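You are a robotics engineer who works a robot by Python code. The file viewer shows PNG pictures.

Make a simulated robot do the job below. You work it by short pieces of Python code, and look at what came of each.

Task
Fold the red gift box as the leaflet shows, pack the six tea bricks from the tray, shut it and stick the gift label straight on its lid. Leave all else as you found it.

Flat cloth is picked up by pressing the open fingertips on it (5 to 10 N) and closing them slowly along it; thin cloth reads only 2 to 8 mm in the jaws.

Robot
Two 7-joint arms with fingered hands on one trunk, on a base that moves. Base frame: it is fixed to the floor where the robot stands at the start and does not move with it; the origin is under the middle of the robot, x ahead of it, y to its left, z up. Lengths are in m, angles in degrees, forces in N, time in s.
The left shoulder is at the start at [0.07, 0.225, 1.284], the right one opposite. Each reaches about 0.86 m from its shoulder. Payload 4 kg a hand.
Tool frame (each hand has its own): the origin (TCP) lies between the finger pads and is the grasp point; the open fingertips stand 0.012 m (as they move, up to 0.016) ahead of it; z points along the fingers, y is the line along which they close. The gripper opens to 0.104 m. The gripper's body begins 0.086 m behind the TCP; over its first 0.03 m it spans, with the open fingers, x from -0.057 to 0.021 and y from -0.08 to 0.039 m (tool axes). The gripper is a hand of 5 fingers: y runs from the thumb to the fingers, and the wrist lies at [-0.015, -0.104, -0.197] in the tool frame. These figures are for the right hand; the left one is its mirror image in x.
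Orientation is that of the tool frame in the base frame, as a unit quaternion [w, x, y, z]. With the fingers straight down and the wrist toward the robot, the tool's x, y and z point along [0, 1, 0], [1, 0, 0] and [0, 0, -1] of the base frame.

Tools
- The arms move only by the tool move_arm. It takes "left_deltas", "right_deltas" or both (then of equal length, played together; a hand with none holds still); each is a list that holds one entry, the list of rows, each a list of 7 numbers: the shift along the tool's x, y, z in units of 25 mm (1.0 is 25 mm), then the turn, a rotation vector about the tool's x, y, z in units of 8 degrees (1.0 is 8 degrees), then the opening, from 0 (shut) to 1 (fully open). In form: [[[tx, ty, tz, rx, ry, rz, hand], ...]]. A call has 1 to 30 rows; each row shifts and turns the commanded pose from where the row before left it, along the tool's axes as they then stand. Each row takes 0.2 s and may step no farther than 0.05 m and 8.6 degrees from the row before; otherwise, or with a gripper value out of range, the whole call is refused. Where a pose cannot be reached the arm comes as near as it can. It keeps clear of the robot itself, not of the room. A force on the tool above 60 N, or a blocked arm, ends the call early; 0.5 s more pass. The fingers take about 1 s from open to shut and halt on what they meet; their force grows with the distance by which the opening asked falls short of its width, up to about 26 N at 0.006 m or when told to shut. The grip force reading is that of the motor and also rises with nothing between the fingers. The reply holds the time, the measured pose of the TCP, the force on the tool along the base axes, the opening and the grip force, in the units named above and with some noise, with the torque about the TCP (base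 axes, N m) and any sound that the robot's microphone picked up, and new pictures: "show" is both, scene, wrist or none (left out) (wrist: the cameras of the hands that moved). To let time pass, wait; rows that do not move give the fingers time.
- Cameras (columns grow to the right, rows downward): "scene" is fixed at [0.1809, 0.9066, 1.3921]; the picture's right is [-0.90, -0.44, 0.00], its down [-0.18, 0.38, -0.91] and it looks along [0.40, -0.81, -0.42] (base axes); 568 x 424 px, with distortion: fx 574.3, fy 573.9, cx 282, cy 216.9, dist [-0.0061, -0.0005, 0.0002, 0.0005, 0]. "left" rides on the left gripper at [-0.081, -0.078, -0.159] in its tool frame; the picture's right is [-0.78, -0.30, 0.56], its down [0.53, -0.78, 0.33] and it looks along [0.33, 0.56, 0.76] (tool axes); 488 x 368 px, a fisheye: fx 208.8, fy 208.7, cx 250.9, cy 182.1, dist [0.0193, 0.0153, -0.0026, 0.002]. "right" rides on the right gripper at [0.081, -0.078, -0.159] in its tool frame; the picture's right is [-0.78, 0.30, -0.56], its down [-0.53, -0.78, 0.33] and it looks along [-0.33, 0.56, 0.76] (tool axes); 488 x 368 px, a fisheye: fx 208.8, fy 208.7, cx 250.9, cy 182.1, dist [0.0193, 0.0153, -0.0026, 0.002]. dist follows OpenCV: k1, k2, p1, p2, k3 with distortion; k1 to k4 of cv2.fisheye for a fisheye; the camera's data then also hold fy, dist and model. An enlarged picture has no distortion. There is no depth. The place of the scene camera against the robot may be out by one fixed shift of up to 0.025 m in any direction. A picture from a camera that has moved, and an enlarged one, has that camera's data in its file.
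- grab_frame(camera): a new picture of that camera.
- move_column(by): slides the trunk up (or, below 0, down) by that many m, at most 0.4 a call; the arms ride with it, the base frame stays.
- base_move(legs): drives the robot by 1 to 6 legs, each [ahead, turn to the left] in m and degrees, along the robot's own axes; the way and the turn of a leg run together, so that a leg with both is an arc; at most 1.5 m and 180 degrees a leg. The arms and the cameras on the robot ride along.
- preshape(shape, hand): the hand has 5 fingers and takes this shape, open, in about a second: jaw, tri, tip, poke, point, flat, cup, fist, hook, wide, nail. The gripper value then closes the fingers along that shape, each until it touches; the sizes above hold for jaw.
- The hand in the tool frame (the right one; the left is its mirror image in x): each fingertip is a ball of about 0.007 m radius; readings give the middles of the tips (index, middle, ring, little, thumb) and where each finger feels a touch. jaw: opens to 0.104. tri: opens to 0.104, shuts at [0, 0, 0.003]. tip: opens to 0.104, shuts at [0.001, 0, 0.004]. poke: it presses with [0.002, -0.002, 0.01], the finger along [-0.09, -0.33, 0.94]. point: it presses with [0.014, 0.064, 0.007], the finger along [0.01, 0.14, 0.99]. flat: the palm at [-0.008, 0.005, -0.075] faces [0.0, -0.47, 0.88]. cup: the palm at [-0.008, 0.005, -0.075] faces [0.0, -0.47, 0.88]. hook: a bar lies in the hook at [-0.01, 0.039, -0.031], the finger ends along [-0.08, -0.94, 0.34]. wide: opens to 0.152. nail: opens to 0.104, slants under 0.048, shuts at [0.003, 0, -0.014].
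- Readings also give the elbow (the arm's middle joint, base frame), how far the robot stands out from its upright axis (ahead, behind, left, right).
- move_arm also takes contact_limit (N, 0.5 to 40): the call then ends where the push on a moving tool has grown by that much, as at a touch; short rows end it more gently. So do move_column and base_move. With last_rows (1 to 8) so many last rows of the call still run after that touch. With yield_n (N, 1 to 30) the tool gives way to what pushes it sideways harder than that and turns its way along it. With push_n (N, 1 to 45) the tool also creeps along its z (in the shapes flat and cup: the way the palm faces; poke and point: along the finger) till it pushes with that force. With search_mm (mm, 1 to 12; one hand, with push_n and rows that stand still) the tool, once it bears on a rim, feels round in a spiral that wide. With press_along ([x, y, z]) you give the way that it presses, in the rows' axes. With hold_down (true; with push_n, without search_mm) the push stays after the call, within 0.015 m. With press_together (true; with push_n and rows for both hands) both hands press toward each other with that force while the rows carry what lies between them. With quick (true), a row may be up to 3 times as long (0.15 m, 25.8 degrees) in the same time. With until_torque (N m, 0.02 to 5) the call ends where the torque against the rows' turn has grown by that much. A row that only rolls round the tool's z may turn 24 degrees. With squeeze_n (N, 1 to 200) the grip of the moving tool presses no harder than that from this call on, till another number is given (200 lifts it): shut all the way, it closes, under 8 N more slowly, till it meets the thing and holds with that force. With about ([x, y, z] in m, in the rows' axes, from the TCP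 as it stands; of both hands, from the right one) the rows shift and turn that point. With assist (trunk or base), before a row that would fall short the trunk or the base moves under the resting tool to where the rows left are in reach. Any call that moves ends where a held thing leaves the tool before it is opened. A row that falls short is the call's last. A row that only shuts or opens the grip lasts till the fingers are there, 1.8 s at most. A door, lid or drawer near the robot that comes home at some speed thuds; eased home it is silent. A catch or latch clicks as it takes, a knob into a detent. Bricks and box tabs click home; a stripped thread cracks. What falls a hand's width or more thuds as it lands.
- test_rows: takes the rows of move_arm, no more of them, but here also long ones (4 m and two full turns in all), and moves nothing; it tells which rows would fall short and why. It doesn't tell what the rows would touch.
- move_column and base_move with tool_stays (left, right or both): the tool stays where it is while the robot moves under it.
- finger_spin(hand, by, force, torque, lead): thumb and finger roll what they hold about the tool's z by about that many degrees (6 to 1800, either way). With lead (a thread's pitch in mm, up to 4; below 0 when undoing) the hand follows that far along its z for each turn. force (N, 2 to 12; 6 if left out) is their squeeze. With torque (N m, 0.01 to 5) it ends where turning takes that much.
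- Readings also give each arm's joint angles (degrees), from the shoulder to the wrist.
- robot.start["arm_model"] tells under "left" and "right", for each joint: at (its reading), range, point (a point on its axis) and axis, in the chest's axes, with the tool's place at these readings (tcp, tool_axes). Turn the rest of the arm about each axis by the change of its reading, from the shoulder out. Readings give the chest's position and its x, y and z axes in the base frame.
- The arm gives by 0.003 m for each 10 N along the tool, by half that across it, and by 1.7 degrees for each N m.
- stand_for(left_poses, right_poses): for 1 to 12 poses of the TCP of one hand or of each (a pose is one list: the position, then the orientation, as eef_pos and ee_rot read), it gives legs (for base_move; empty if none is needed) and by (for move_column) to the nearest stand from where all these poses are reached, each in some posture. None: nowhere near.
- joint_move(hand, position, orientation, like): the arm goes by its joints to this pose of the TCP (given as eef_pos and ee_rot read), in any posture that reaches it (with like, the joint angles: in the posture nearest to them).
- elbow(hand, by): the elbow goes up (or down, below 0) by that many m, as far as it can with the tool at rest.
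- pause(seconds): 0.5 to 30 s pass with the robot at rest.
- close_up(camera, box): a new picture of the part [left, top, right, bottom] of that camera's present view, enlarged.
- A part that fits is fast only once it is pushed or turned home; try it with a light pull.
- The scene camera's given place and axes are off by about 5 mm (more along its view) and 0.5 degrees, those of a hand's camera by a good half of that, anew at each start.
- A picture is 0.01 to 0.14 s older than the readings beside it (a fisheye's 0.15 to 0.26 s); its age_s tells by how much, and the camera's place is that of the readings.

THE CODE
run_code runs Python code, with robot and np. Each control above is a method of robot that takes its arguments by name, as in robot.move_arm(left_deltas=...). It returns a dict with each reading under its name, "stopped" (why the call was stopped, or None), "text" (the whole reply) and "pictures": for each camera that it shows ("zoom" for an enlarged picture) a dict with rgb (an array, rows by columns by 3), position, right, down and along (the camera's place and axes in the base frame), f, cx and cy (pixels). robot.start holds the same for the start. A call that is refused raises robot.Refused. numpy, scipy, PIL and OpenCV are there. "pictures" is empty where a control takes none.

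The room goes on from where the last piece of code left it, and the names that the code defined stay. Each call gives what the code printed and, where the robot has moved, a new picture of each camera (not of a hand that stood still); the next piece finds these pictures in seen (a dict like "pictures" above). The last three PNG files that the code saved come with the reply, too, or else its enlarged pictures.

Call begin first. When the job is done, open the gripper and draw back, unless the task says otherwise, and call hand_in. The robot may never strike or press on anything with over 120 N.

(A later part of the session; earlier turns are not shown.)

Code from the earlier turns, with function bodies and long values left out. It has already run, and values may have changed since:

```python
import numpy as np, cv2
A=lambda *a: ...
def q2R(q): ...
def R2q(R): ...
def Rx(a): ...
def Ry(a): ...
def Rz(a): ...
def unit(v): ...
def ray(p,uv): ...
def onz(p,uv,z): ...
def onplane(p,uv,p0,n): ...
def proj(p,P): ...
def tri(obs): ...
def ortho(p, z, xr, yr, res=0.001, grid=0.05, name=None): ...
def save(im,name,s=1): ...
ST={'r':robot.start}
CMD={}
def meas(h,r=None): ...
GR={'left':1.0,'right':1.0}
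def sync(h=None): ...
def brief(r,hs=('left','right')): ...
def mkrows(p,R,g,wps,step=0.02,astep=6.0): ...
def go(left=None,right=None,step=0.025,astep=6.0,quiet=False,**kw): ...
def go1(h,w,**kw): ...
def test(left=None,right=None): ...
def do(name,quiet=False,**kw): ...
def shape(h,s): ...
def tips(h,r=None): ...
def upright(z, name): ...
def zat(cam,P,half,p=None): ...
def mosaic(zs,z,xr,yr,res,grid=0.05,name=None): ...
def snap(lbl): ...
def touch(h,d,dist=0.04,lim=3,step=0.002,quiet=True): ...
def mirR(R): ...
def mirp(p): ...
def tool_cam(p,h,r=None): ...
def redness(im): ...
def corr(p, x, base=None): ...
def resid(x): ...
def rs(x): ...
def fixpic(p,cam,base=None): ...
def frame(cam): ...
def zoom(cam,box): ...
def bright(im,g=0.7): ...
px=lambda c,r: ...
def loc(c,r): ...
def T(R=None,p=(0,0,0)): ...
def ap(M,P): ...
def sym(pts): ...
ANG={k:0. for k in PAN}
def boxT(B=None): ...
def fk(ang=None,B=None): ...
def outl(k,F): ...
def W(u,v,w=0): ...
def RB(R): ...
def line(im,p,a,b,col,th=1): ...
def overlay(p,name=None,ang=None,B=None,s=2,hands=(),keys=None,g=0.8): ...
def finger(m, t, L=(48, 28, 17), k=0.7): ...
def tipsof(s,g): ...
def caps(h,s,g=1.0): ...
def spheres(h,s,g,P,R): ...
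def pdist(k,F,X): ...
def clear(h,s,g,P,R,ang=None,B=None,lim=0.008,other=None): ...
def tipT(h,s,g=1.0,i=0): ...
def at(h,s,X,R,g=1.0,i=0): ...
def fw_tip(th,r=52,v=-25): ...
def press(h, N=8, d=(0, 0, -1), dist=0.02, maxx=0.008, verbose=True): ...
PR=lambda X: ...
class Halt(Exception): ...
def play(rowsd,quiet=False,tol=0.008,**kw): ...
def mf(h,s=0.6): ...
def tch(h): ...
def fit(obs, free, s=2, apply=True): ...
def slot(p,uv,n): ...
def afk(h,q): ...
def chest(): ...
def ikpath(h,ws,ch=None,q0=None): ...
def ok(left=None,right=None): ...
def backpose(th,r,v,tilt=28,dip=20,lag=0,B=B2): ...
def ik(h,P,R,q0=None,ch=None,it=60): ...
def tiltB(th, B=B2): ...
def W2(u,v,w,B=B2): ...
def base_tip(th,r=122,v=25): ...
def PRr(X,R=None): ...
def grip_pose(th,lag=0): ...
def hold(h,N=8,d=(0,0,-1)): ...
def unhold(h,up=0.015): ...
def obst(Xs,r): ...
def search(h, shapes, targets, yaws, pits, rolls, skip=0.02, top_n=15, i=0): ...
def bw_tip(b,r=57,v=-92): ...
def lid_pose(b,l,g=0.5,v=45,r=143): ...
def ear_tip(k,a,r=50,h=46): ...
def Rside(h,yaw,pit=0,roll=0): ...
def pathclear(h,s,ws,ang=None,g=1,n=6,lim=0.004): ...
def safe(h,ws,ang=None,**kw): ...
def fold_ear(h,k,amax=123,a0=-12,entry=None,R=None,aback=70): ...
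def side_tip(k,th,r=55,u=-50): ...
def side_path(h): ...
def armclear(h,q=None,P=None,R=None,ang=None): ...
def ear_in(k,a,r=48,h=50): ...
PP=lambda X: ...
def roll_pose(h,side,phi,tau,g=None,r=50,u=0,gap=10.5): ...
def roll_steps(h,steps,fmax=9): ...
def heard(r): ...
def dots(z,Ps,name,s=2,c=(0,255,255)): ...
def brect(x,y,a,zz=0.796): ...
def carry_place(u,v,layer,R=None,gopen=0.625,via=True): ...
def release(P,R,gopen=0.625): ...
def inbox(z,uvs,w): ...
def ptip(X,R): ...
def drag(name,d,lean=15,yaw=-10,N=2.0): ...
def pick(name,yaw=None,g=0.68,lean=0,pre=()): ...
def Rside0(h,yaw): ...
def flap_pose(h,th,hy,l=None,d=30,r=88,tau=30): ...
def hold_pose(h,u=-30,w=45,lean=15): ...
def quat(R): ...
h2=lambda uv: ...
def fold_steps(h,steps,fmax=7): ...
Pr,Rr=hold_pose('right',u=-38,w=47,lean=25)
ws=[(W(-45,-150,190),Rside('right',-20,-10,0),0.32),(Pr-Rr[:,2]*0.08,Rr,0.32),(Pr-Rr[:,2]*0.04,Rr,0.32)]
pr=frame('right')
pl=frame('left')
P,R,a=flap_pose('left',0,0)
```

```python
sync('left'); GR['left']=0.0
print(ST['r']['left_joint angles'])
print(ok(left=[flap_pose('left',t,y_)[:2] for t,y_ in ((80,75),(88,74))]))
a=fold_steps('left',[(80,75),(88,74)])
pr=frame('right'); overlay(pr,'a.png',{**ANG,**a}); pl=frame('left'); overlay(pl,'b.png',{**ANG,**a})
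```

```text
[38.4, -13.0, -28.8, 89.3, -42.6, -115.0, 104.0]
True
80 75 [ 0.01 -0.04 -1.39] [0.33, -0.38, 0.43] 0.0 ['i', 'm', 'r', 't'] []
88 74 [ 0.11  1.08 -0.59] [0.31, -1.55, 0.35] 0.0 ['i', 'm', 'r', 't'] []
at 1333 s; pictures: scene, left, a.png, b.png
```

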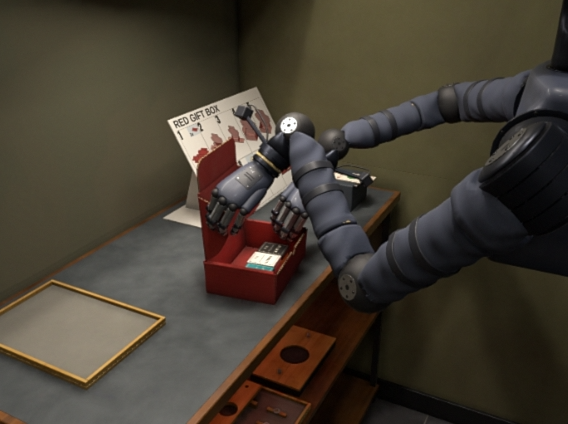

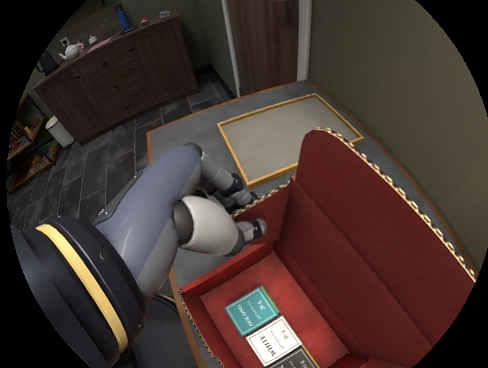

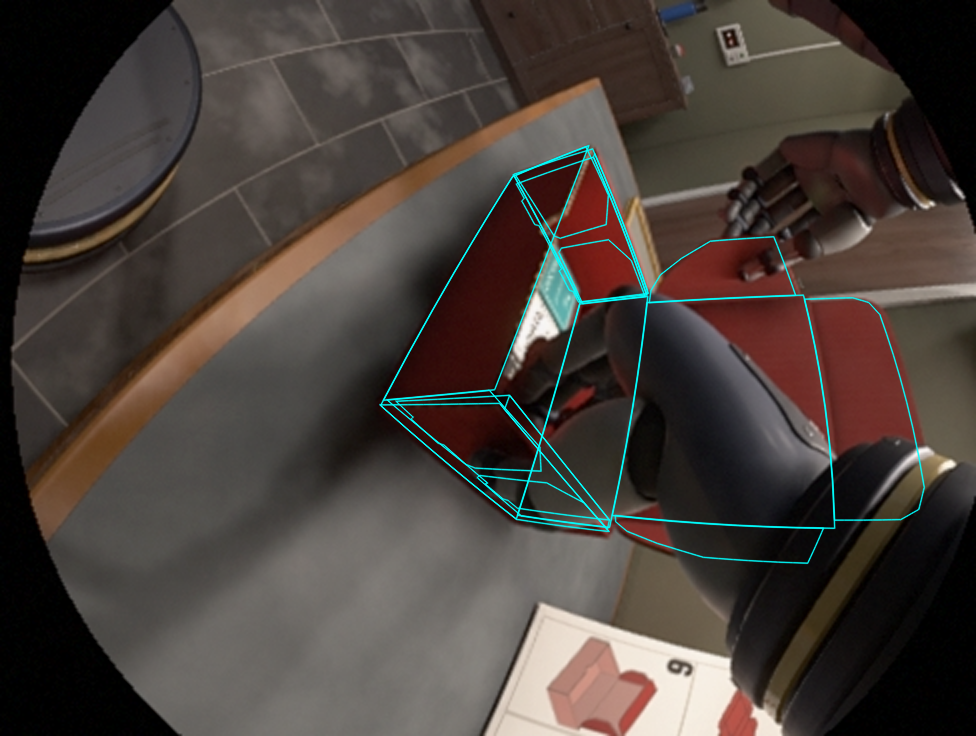

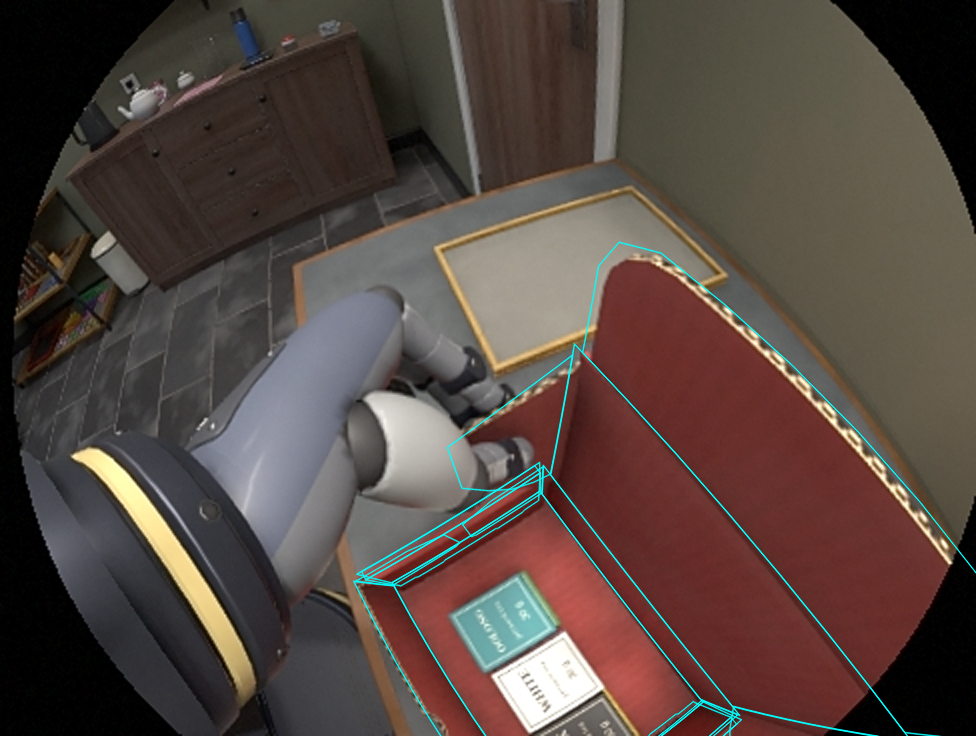

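```python
a=fold_steps('left',[(70,64),(52,48)])
P,R=CMD['left']
go1('left',(P,R,0.3,5),quiet=True); go1('left',(P-R[:,2]*0.07,R,0.3),step=0.012,quiet=True)
ANG['fL']=47
do('pause',quiet=True,seconds=0.5)
pl=frame('left'); overlay(pl,'a.png'); save(bright(pl['rgb']),'b.png',2); pr=frame('right'); overlay(pr,'c.png')
```

```text
70 64 [ 0.12  0.13 -1.26] [0.05, -0.16, 0.08] 0.0 ['i', 'm', 'r', 't'] []
52 48 [ 0.23 -0.72 -1.24] [-0.6, 0.4, -0.15] 0.0 ['i', 'm', 'r', 't'] []
at 1342 s; pictures: scene, left, a.png, b.png, c.png
```

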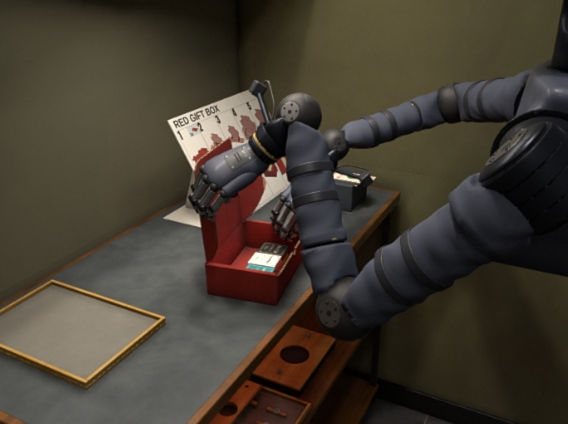

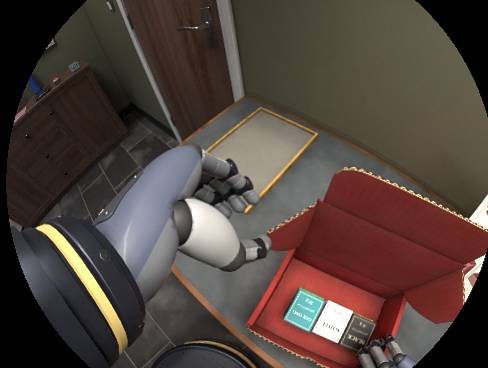

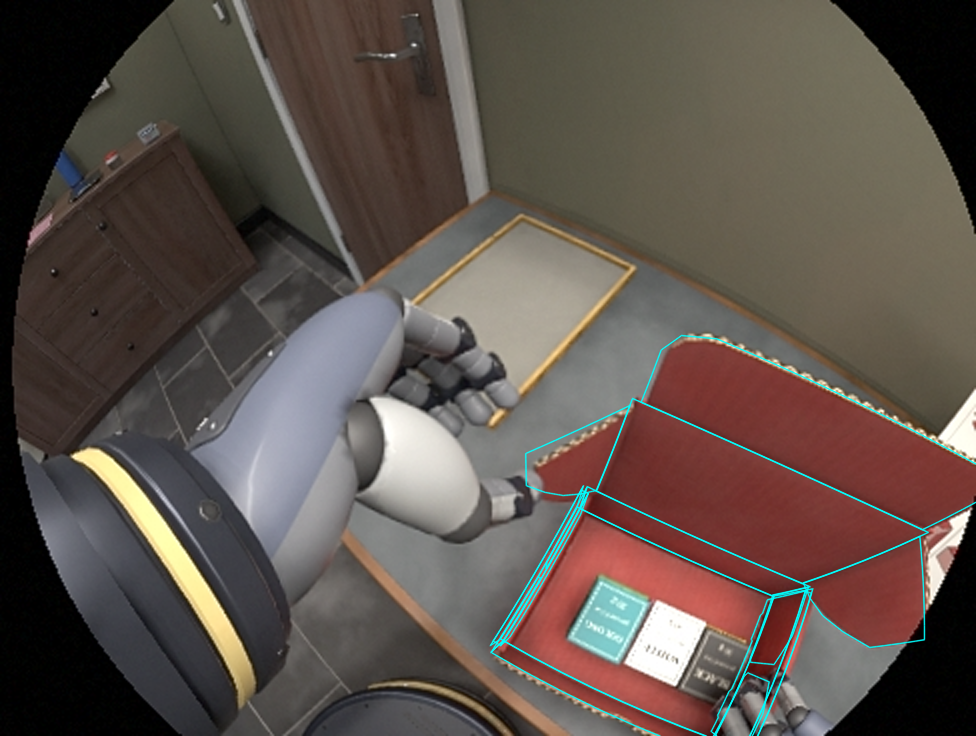

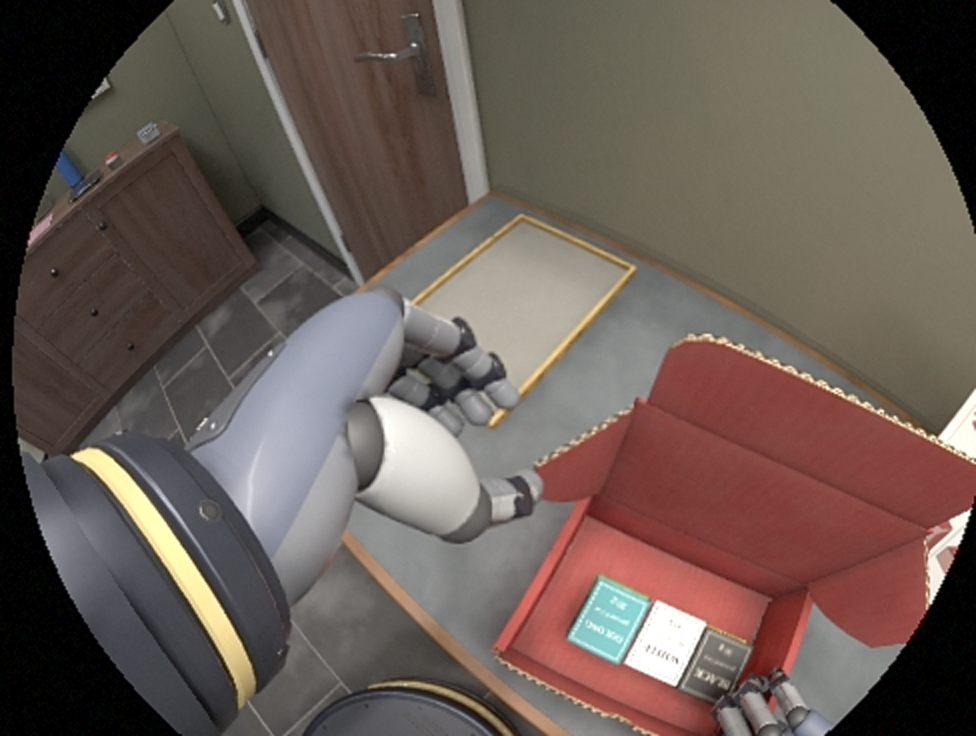

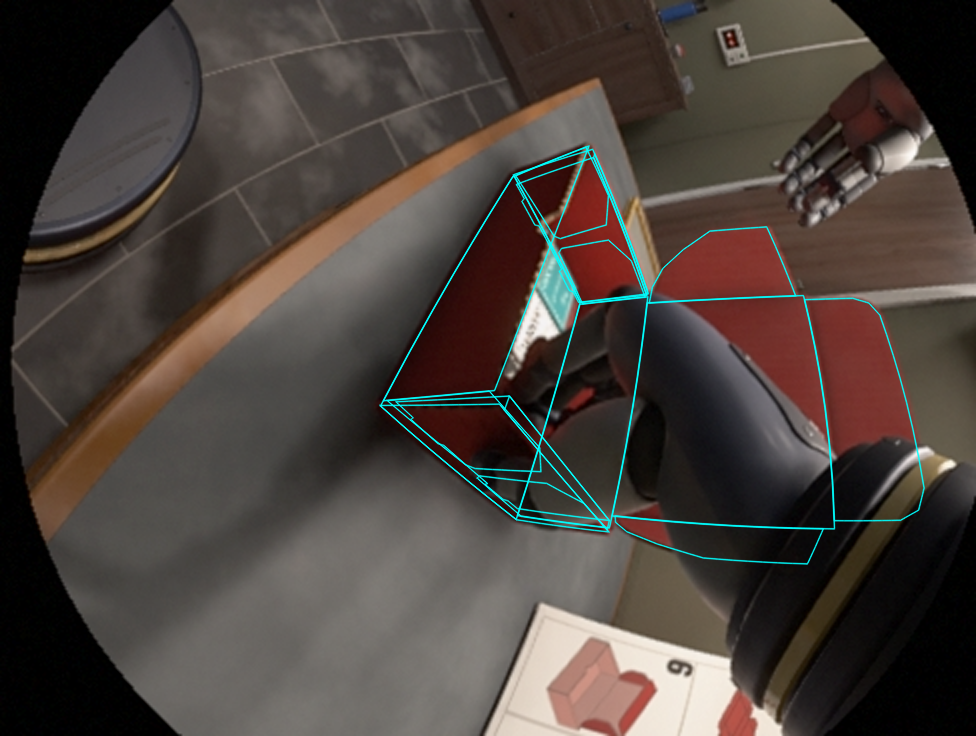

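```python
obs=[(pl,(638,398),'lid',(139,97)),(pl,(535,466),'fL',(59,-112)),(pl,(497,653),'F',(67.5,-105.5)),(pl,(585,515),'base',(70.5,101.1)),(pl,(770,600),'base',(70.5,-101.1)),(pl,(929,527),'lid',(139,-97)),(pl,(808,584),'lid',(0,-97)),(pr,(382,402),'SR',(0,-72)),(pr,(589,148),'F',(67.5,-105.5)),(pr,(767,227),'fL',(59,-112))]
fit(obs,['x','y','yaw','lid','fL','F'])
L0=ANG['lid']
def tuck_pose(h,t,lead=0,dl=0,q=40,v=35,tau=15):
    s=1 if h=='left' else -1
    a={'tuck':t,'lid':L0+dl}; X=ap(fk({**ANG,**a})['tuck'],A(q,s*v,0)/1000)
    hp=ANG['B']+a['lid']-90+t+lead
    R=Rside(h,0,-hp,-tau)
    return X-R@A(0,0,0.003),R,a
TS=[(0,0,0),(15,8,-2),(30,10,-5),(45,8,-8),(60,5,-10),(75,2,-12),(88,0,-13),(100,0,-14)]
ws=[]
for s_ in TS:
    P,R,a=tuck_pose('left',*s_); ws.append((P,R,0.1)); print(s_,P,R[:,2].round(2),clear('left','jaw',0.05,P,R,{**ANG,**a},lim=0.03),armclear('left',P=P,R=R,ang={**ANG,**a}))
pre=[(W(20,130,300),Rside('left',0,-10,-20),0.35),(ws[0][0]-ws[0][1][:,2]*0.06,ws[0][1],0.35)]
print(ok(left=pre+ws),pathclear('left','jaw',pre+[ws[0][:2]+(0.35,)],None,0.3))
```

```text
fit {'lid': -4.2, 'fL': 54.1, 'F': 88.6} [ 0.7025 -0.0267] {'yaw': 9.235} res [-0.4  0.2  0.1 -0.1 -0.8  0.1 -0.5 -0.7 -0.2 -3.3  0.5  0.7 -2.7  0.9 -3.   4.3 -0.2  0.7  1.3  0.6]
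(0, 0, 0) [0.7874 0.0234 1.0304] [-0.05 -0.27 -0.96] {'lid': ('r2', 29), 'tuck': ('m2', 0)} ('tuck', 153, 'table', 238, 'obst', 312, array([0.51, 0.27, 1.07]))
(15, 8, -2) [0.7822 0.0225 1.0297] [ 0.29 -0.21 -0.93] {'tuck': ('i2', 0)} ('tuck', 157, 'table', 180, 'obst', 291, array([0.48, 0.27, 1.  ]))
(30, 10, -5) [0.7806 0.0222 1.0263] [ 0.51 -0.18 -0.84] {'tuck': ('i2', -1)} ('tuck', 158, 'table', 160, 'obst', 292, array([0.45, 0.27, 0.96]))
(45, 8, -8) [0.7797 0.0221 1.0209] [ 0.64 -0.16 -0.75] {'tuck': ('i2', 0)} ('tuck', 158, 'table', 157, 'obst', 293, array([0.43, 0.29, 0.94]))
(60, 5, -10) [0.7769 0.0216 1.0138] [ 0.76 -0.14 -0.63] {'lid': ('m2', 30), 'tuck': ('i2', 0)} ('SL', 156, 'table', 159, 'obst', 288, array([0.42, 0.3 , 0.93]))
(75, 2, -12) [0.7755 0.0214 1.005 ] [ 0.86 -0.12 -0.49] {'lid': ('r2', 29), 'tuck': ('i2', 0)} ('SL', 125, 'table', 156, 'obst', 277, array([0.4 , 0.31, 0.92]))
(88, 0, -13) [0.7739 0.0212 0.9963] [ 0.93 -0.11 -0.34] {'lid': ('r2', 29), 'tuck': ('m2', 0)} ('F', 87, 'table', 135, 'obst', 259, array([0.39, 0.31, 0.92]))
(100, 0, -14) [0.774  0.0212 0.9876] [ 0.98 -0.1  -0.16] {'lid': ('r2', 29), 'tuck': ('m2', 0)} ('F', 41, 'table', 94, 'obst', 232, array([0.39, 0.31, 0.92]))
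True True
at 1342 s; pictures: scene
```

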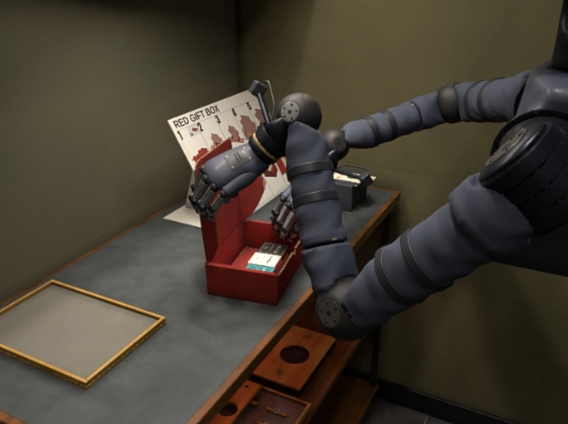

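```python
safe('left',pre); safe('left',[ws[0][:2]+(0.35,)],step=0.012); print(mf('left'))
P,R,a=tuck_pose('left',0)
go1('left',(P,R,0.0,1),quiet=True,squeeze_n=16); print(mf('left'),tch('left'))
def tuck_steps(h,steps,fmax=8):
    o='left' if h=='right' else 'right'
    for s_ in steps:
        P,R,a=tuck_pose(h,*s_); assert ok(**{h:[(P,R,0.0)]}); go1(h,(P,R,0.0),step=0.004,astep=3,quiet=True); f=mf(h); r=ST['r']
        print(s_,f,r[o+'_mean force'],r[h+'_opening'],[k for k,t in zip('imrlt',tch(h) or []) if t],heard(r))
        if np.linalg.norm(f)>fmax: break
    return a
a=tuck_steps('left',TS[1:5])
pr=frame('right'); overlay(pr,'a.png',{**ANG,**a}); ps=zat('scene',W(0,0,120),85); overlay(ps,'b.png',{**ANG,**a})
```

```text
[ 0.18  0.1  -0.19]
[-0.19  1.29 -0.32] [[-0.0094, -0.0023, 0.0034], [0.0104, 0.0004, 0.0036], [0.0271, -0.0021, 0.0007], [0.0413, -0.0003, -0.0121], [-0.0006, -0.004, 0.0027]]
(15, 8, -2) [-0.79 -0.19  2.5 ] [1.1, -0.22, 0.33] 0.0 ['i', 'm', 'r', 'l', 't'] []
(30, 10, -5) [-1.56  0.6   5.26] [0.85, 0.51, 0.03] 0.0 ['i', 'm', 'r', 'l', 't'] []
(45, 8, -8) [-0.86 -0.3   8.06] [2.54, 1.23, -0.03] 0.0 ['i', 'm', 'r', 'l', 't'] []
at 1356 s; pictures: scene, left, a.png, b.png
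```

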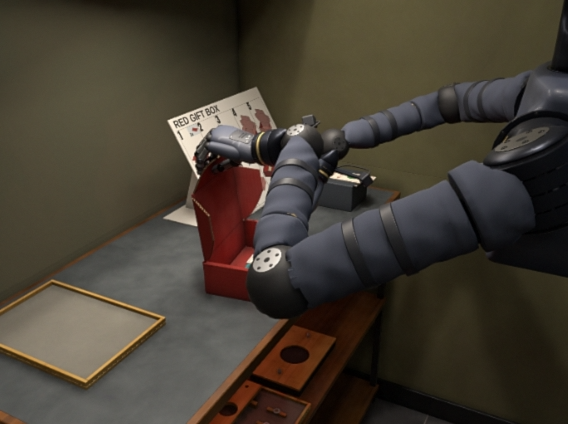

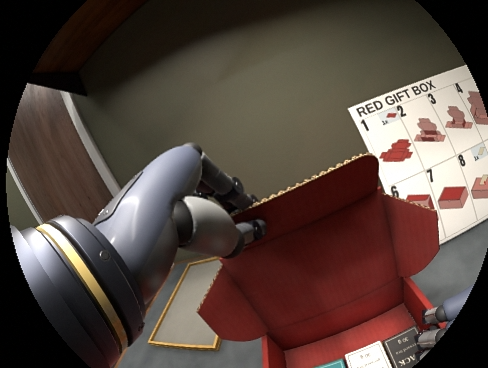

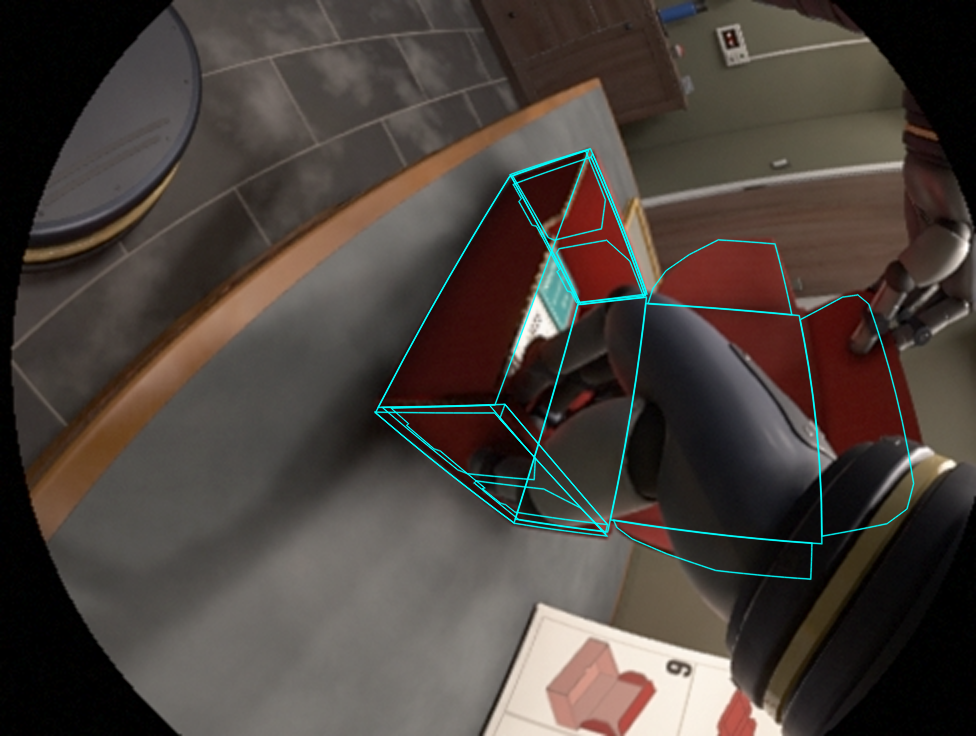

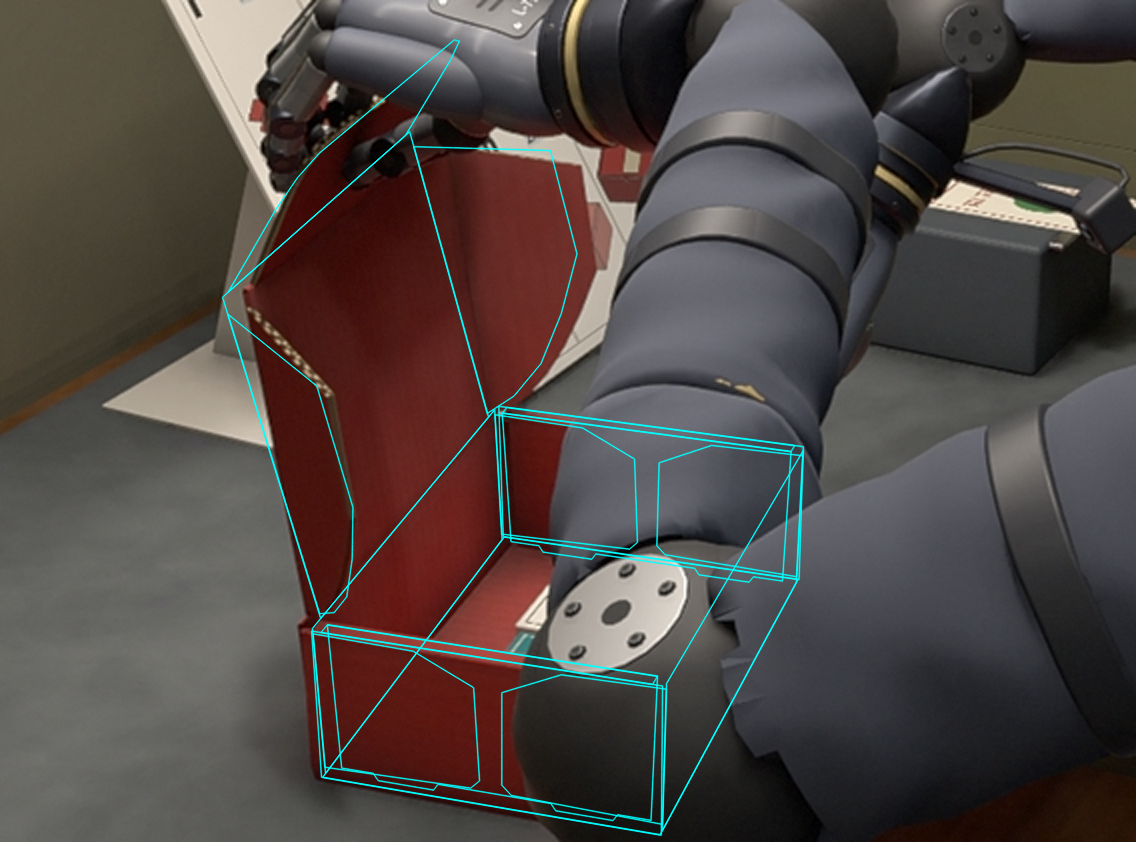

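```python
pl=frame('left'); overlay(pl,'a.png',{**ANG,**a}); zr=zat('right',W(75,50,210),60); overlay(zr,'b.png',{**ANG,**a}); save(bright(zr['rgb']),'c.png',2)
print(tch('left'),ST['r']['left_fingertips'],ST['r']['left_torque'])
```

```text
[[-0.0061, 0.0003, 0.003], [0.0098, -0.0012, 0.0027], [0.0272, -0.0012, -0.0009], [0.0429, 0.0013, -0.0137], [-0.0009, -0.0041, 0.0041]] [[-0.006, 0.0036, 0.0053], [0.0112, 0.0044, 0.0025], [0.0279, 0.0041, 0.0011], [0.0437, 0.0038, -0.0121], [-0.0014, -0.0076, 0.0032]] [0.11, 0.14, -0.29]
at 1356 s; pictures: a.png, b.png, c.png
```

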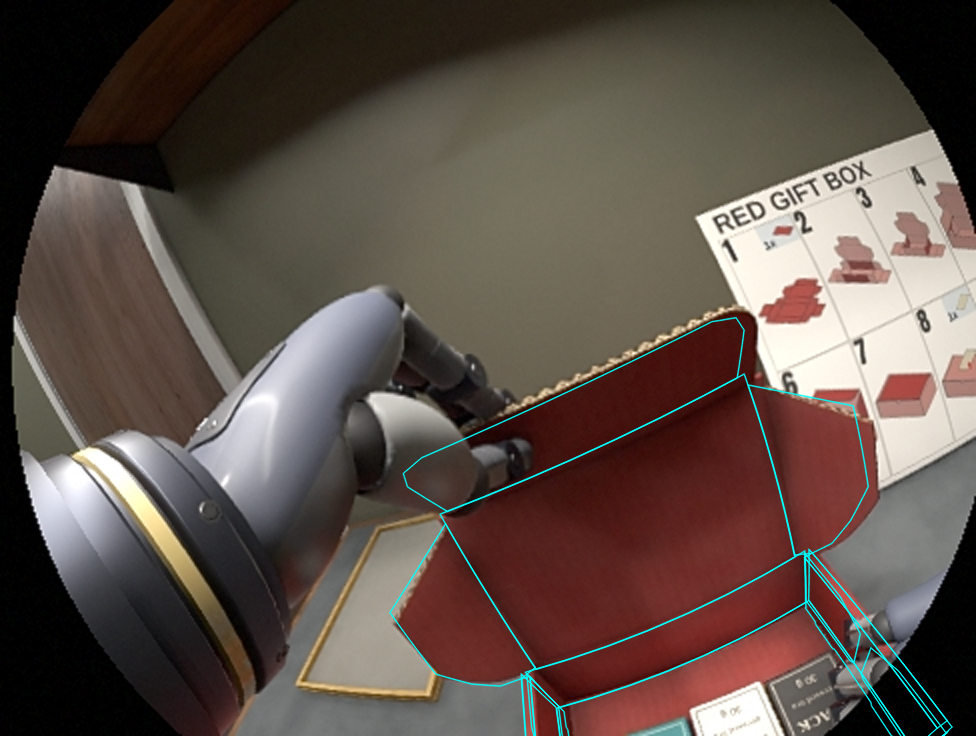

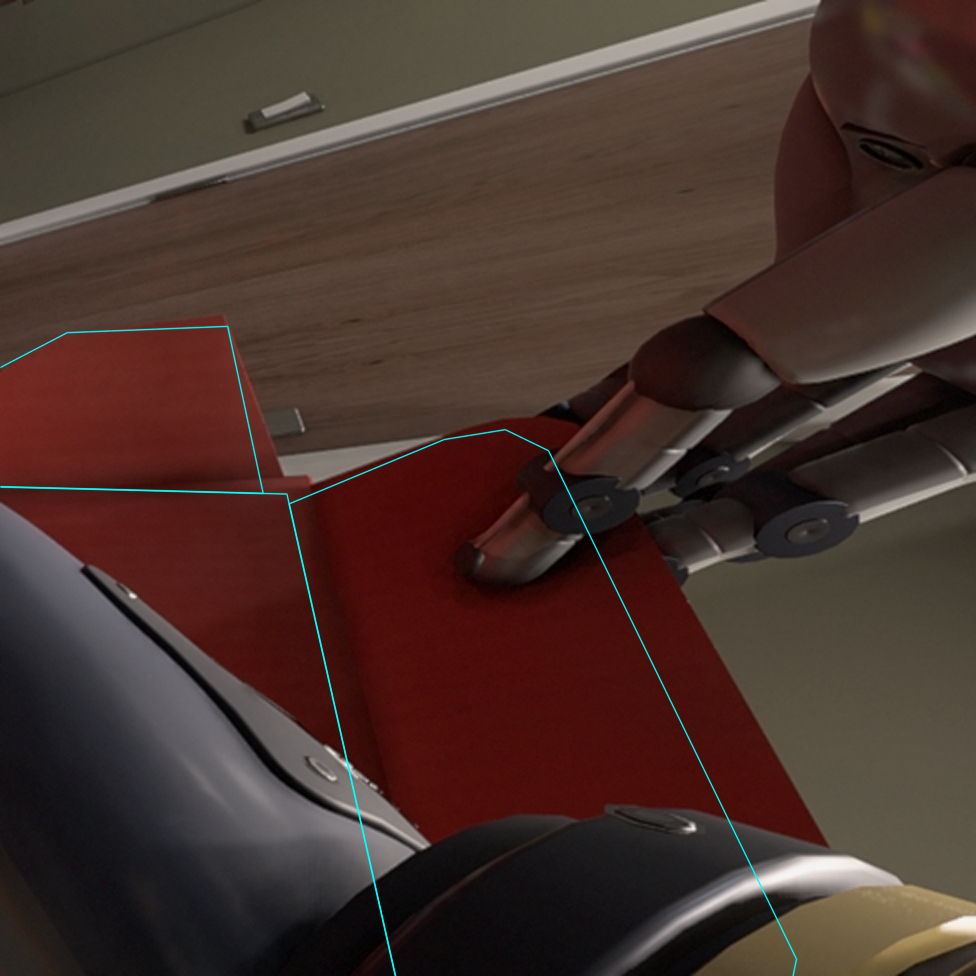

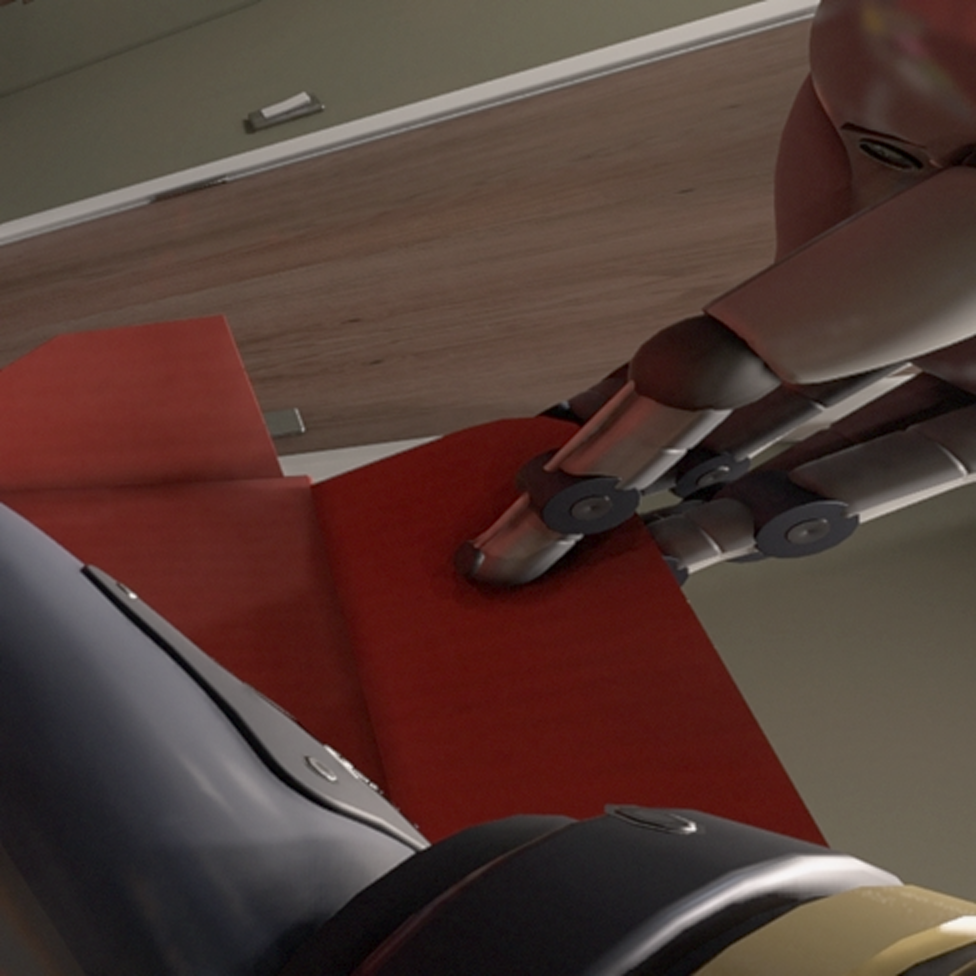

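```python
ANG.update(tuck=30,lid=-8)
obs=[(pl,(761,373),'lid',(139,-97)),(pl,(873,421),'fR',(59,112)),(pl,(393,618),'fL',(59,-112)),(pl,(562,707),'base',(70.5,101.1)),(pl,(809,606),'base',(70.5,-101.1)),(pl,(640,350),'tuck',(62,-72),(62,72)),(pl,(540,396),'tuck',(62,-72),(62,72)),
(zr,(308,477),'lid',(139,97)),(zr,(224,315),'fL',(59,-112)),(zr,(760,720),'tuck',(62,-72),(62,72)),(zr,(370,720),'lid',(139,-97),(139,97)),
(ps,(246,290),'lid',(139,97)),(ps,(331,396),'fL',(59,-112)),(ps,(584,168),'fR',(59,112)),(ps,(315,778),'SL',(0,-72)),(pr,(380,404),'SR',(0,-72))]
fit(obs,['x','y','yaw','lid','B','tuck','fL','fR'])
overlay(pl,'a.png'); overlay(ps,'b.png')
F_=fk(ANG)['tuck']; P,R=meas('left'); print(ap(np.linalg.inv(F_),P+R@A(0,0,0.003))*1000, F_[:3,:3].T@R)
```

```text
fit {'lid': -2.3, 'B': 85.4, 'tuck': 31.7, 'fL': 53.0, 'fR': 57.2} [ 0.7031 -0.0264] {'yaw': 7.47} res [ 0.2  1.9  0.   1.1 -0.3  2.5  3.7 -3.1 -2.5  1.   0.  -0.  -1.6  0.5 -2.  -0.2 -2.  -1.9  0.5  0.1 -0.  -0.1 -1.  -3.2 -0.4 -2.2 -3.2 -0. ]
[38.8971 37.2626 -4.4516] [[-0.2446  0.2411 -0.9392]
 [ 0.9688  0.02   -0.2472]
 [-0.0408 -0.9703 -0.2385]]
at 1356 s; pictures: a.png, b.png
```

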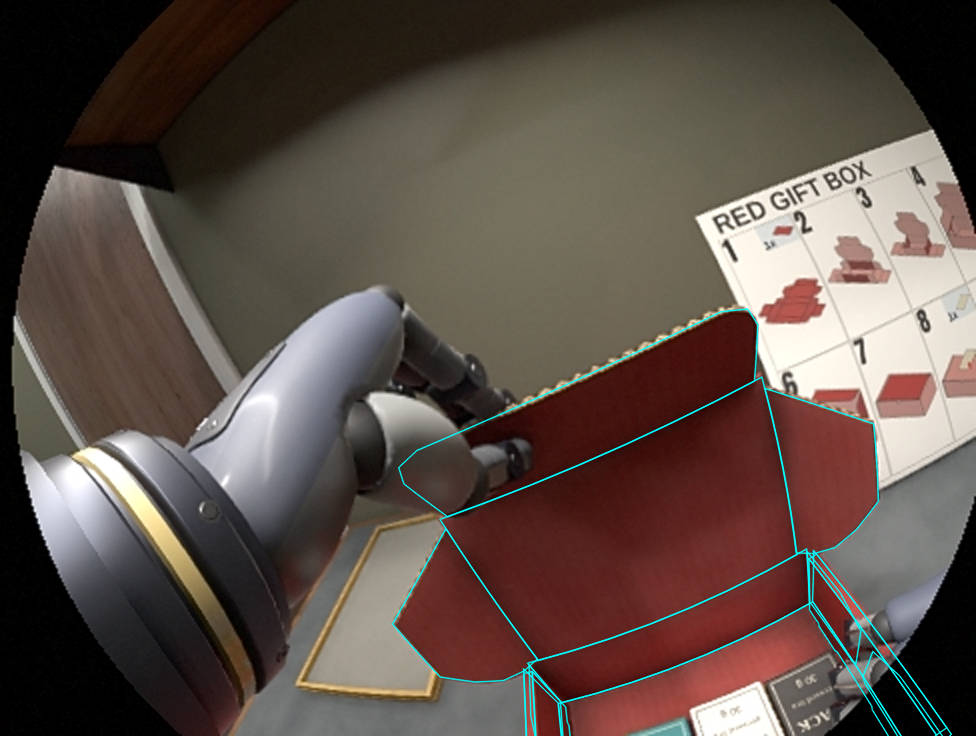

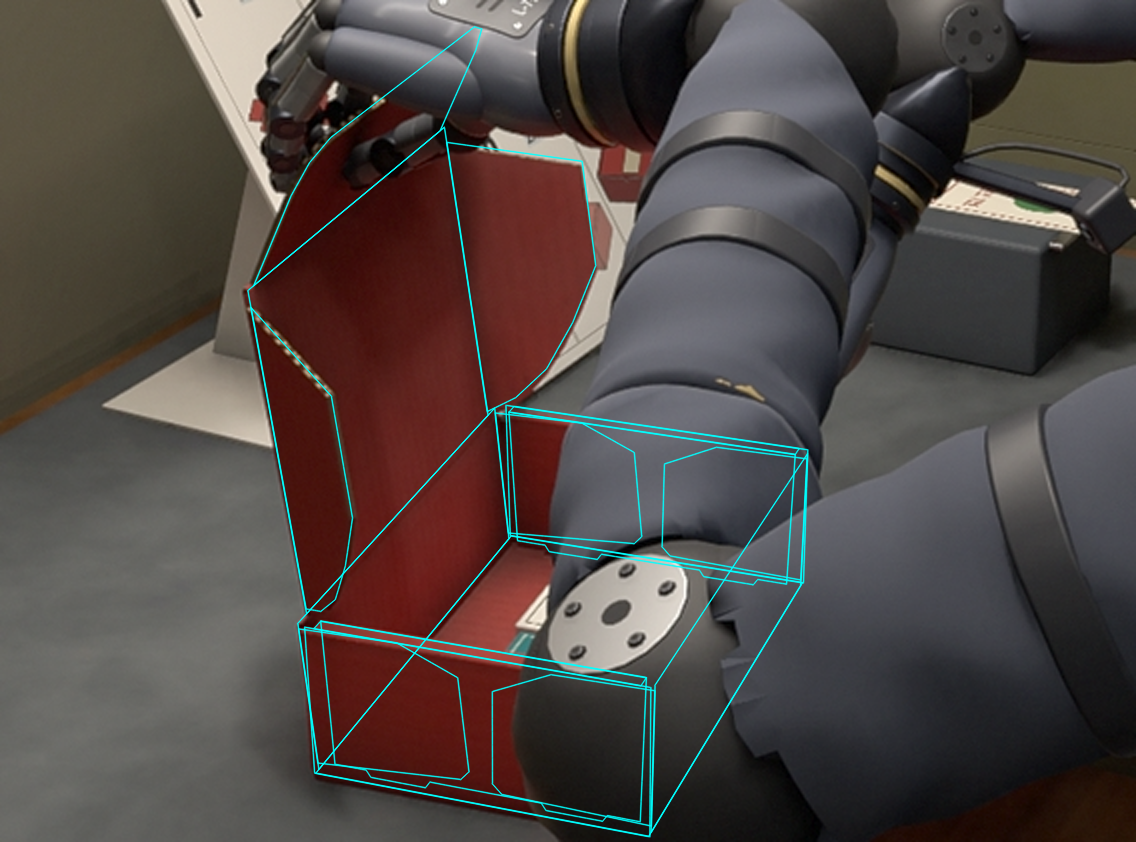

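```python
L0=-2.3
a=tuck_steps('left',[(55,8,-7,39),(68,8,-9,39),(80,5,-10,39)],fmax=11)
pl=frame('left'); overlay(pl,'a.png',{**ANG,**a}); ps=zat('scene',W(0,0,120),85); overlay(ps,'b.png',{**ANG,**a})
```

```text
(55, 8, -7, 39) [-1.27  2.84  8.01] [2.44, 0.05, 0.09] 0.0 ['i', 'm', 'r', 'l', 't'] []
(68, 8, -9, 39) [-1.3   1.39  6.48] [2.08, 0.18, -0.23] 0.0 ['i', 'm', 'r', 'l', 't'] []
(80, 5, -10, 39) [-1.38  1.4   6.58] [1.9, 0.49, 0.04] 0.0 ['i', 'm', 'r', 'l', 't'] []
at 1361 s; pictures: scene, left, a.png, b.png
```

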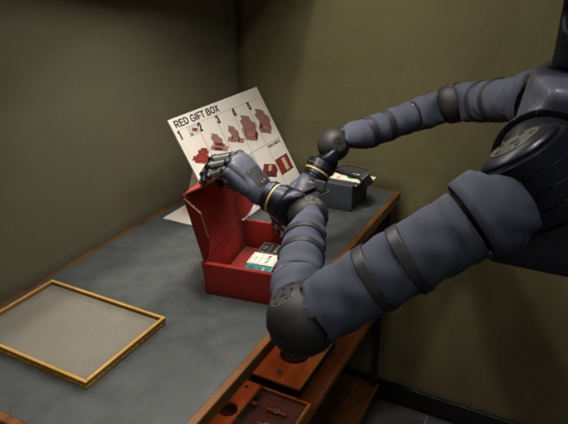

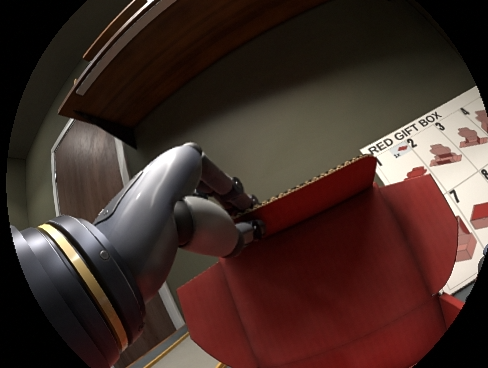

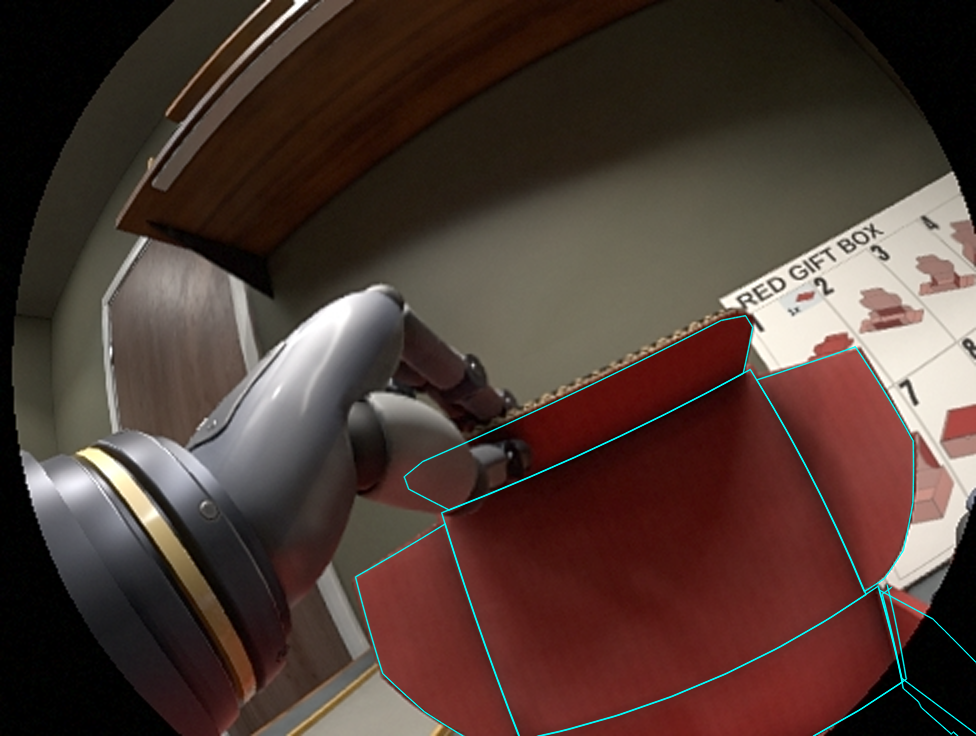

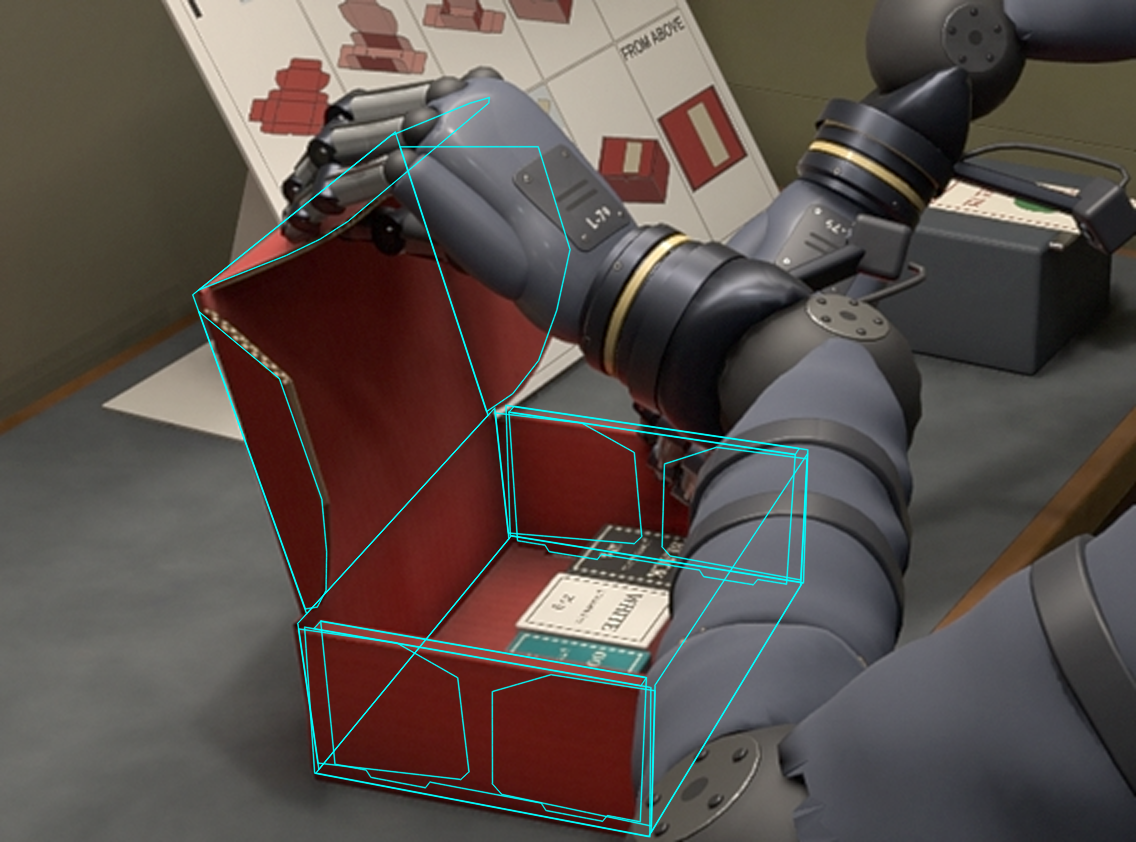

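```python
a=tuck_steps('left',[(91,2,-11,39),(101,-2,-12,39)],fmax=11)
ps=zat('scene',W(0,0,120),85); overlay(ps,'b.png',{**ANG,**a})
a=tuck_steps('left',[(85,0,-8,39),(66,0,-3,39)],fmax=11)
P,R=CMD['left']
go1('left',(P,R,0.3,5),quiet=True); go1('left',(P-R[:,2]*0.06,R,0.3),step=0.012,quiet=True)
ANG.update(tuck=64,lid=-5)
P,R=CMD['right']; go1('right',(P,R,0.32,5),quiet=True); go1('right',(P-R[:,2]*0.06,R,0.32),step=0.012,quiet=True)
do('pause',quiet=True,seconds=0.5)
ps=zat('scene',W(0,0,120),85); overlay(ps,'c.png'); pr=frame('right'); overlay(pr,'a.png')
```

```text
(91, 2, -11, 39) [-1.    0.59  5.59] [1.87, 0.7, 0.09] 0.0 ['i', 'm', 'r', 'l', 't'] []
(101, -2, -12, 39) [-0.94  1.21  5.11] [1.55, 1.42, 0.04] 0.0 ['i', 'm', 'r', 'l', 't'] []
(85, 0, -8, 39) [-0.52  0.9   2.7 ] [-0.33, 0.63, 0.46] 0.0 ['i', 'm', 'r', 'l', 't'] []
(66, 0, -3, 39) [-0.07  0.5   0.84] [-0.16, 0.39, -0.1] 0.0 ['i', 'm', 'r', 'l', 't'] []
at 1375 s; pictures: scene, right, left, b.png, c.png, a.png
```

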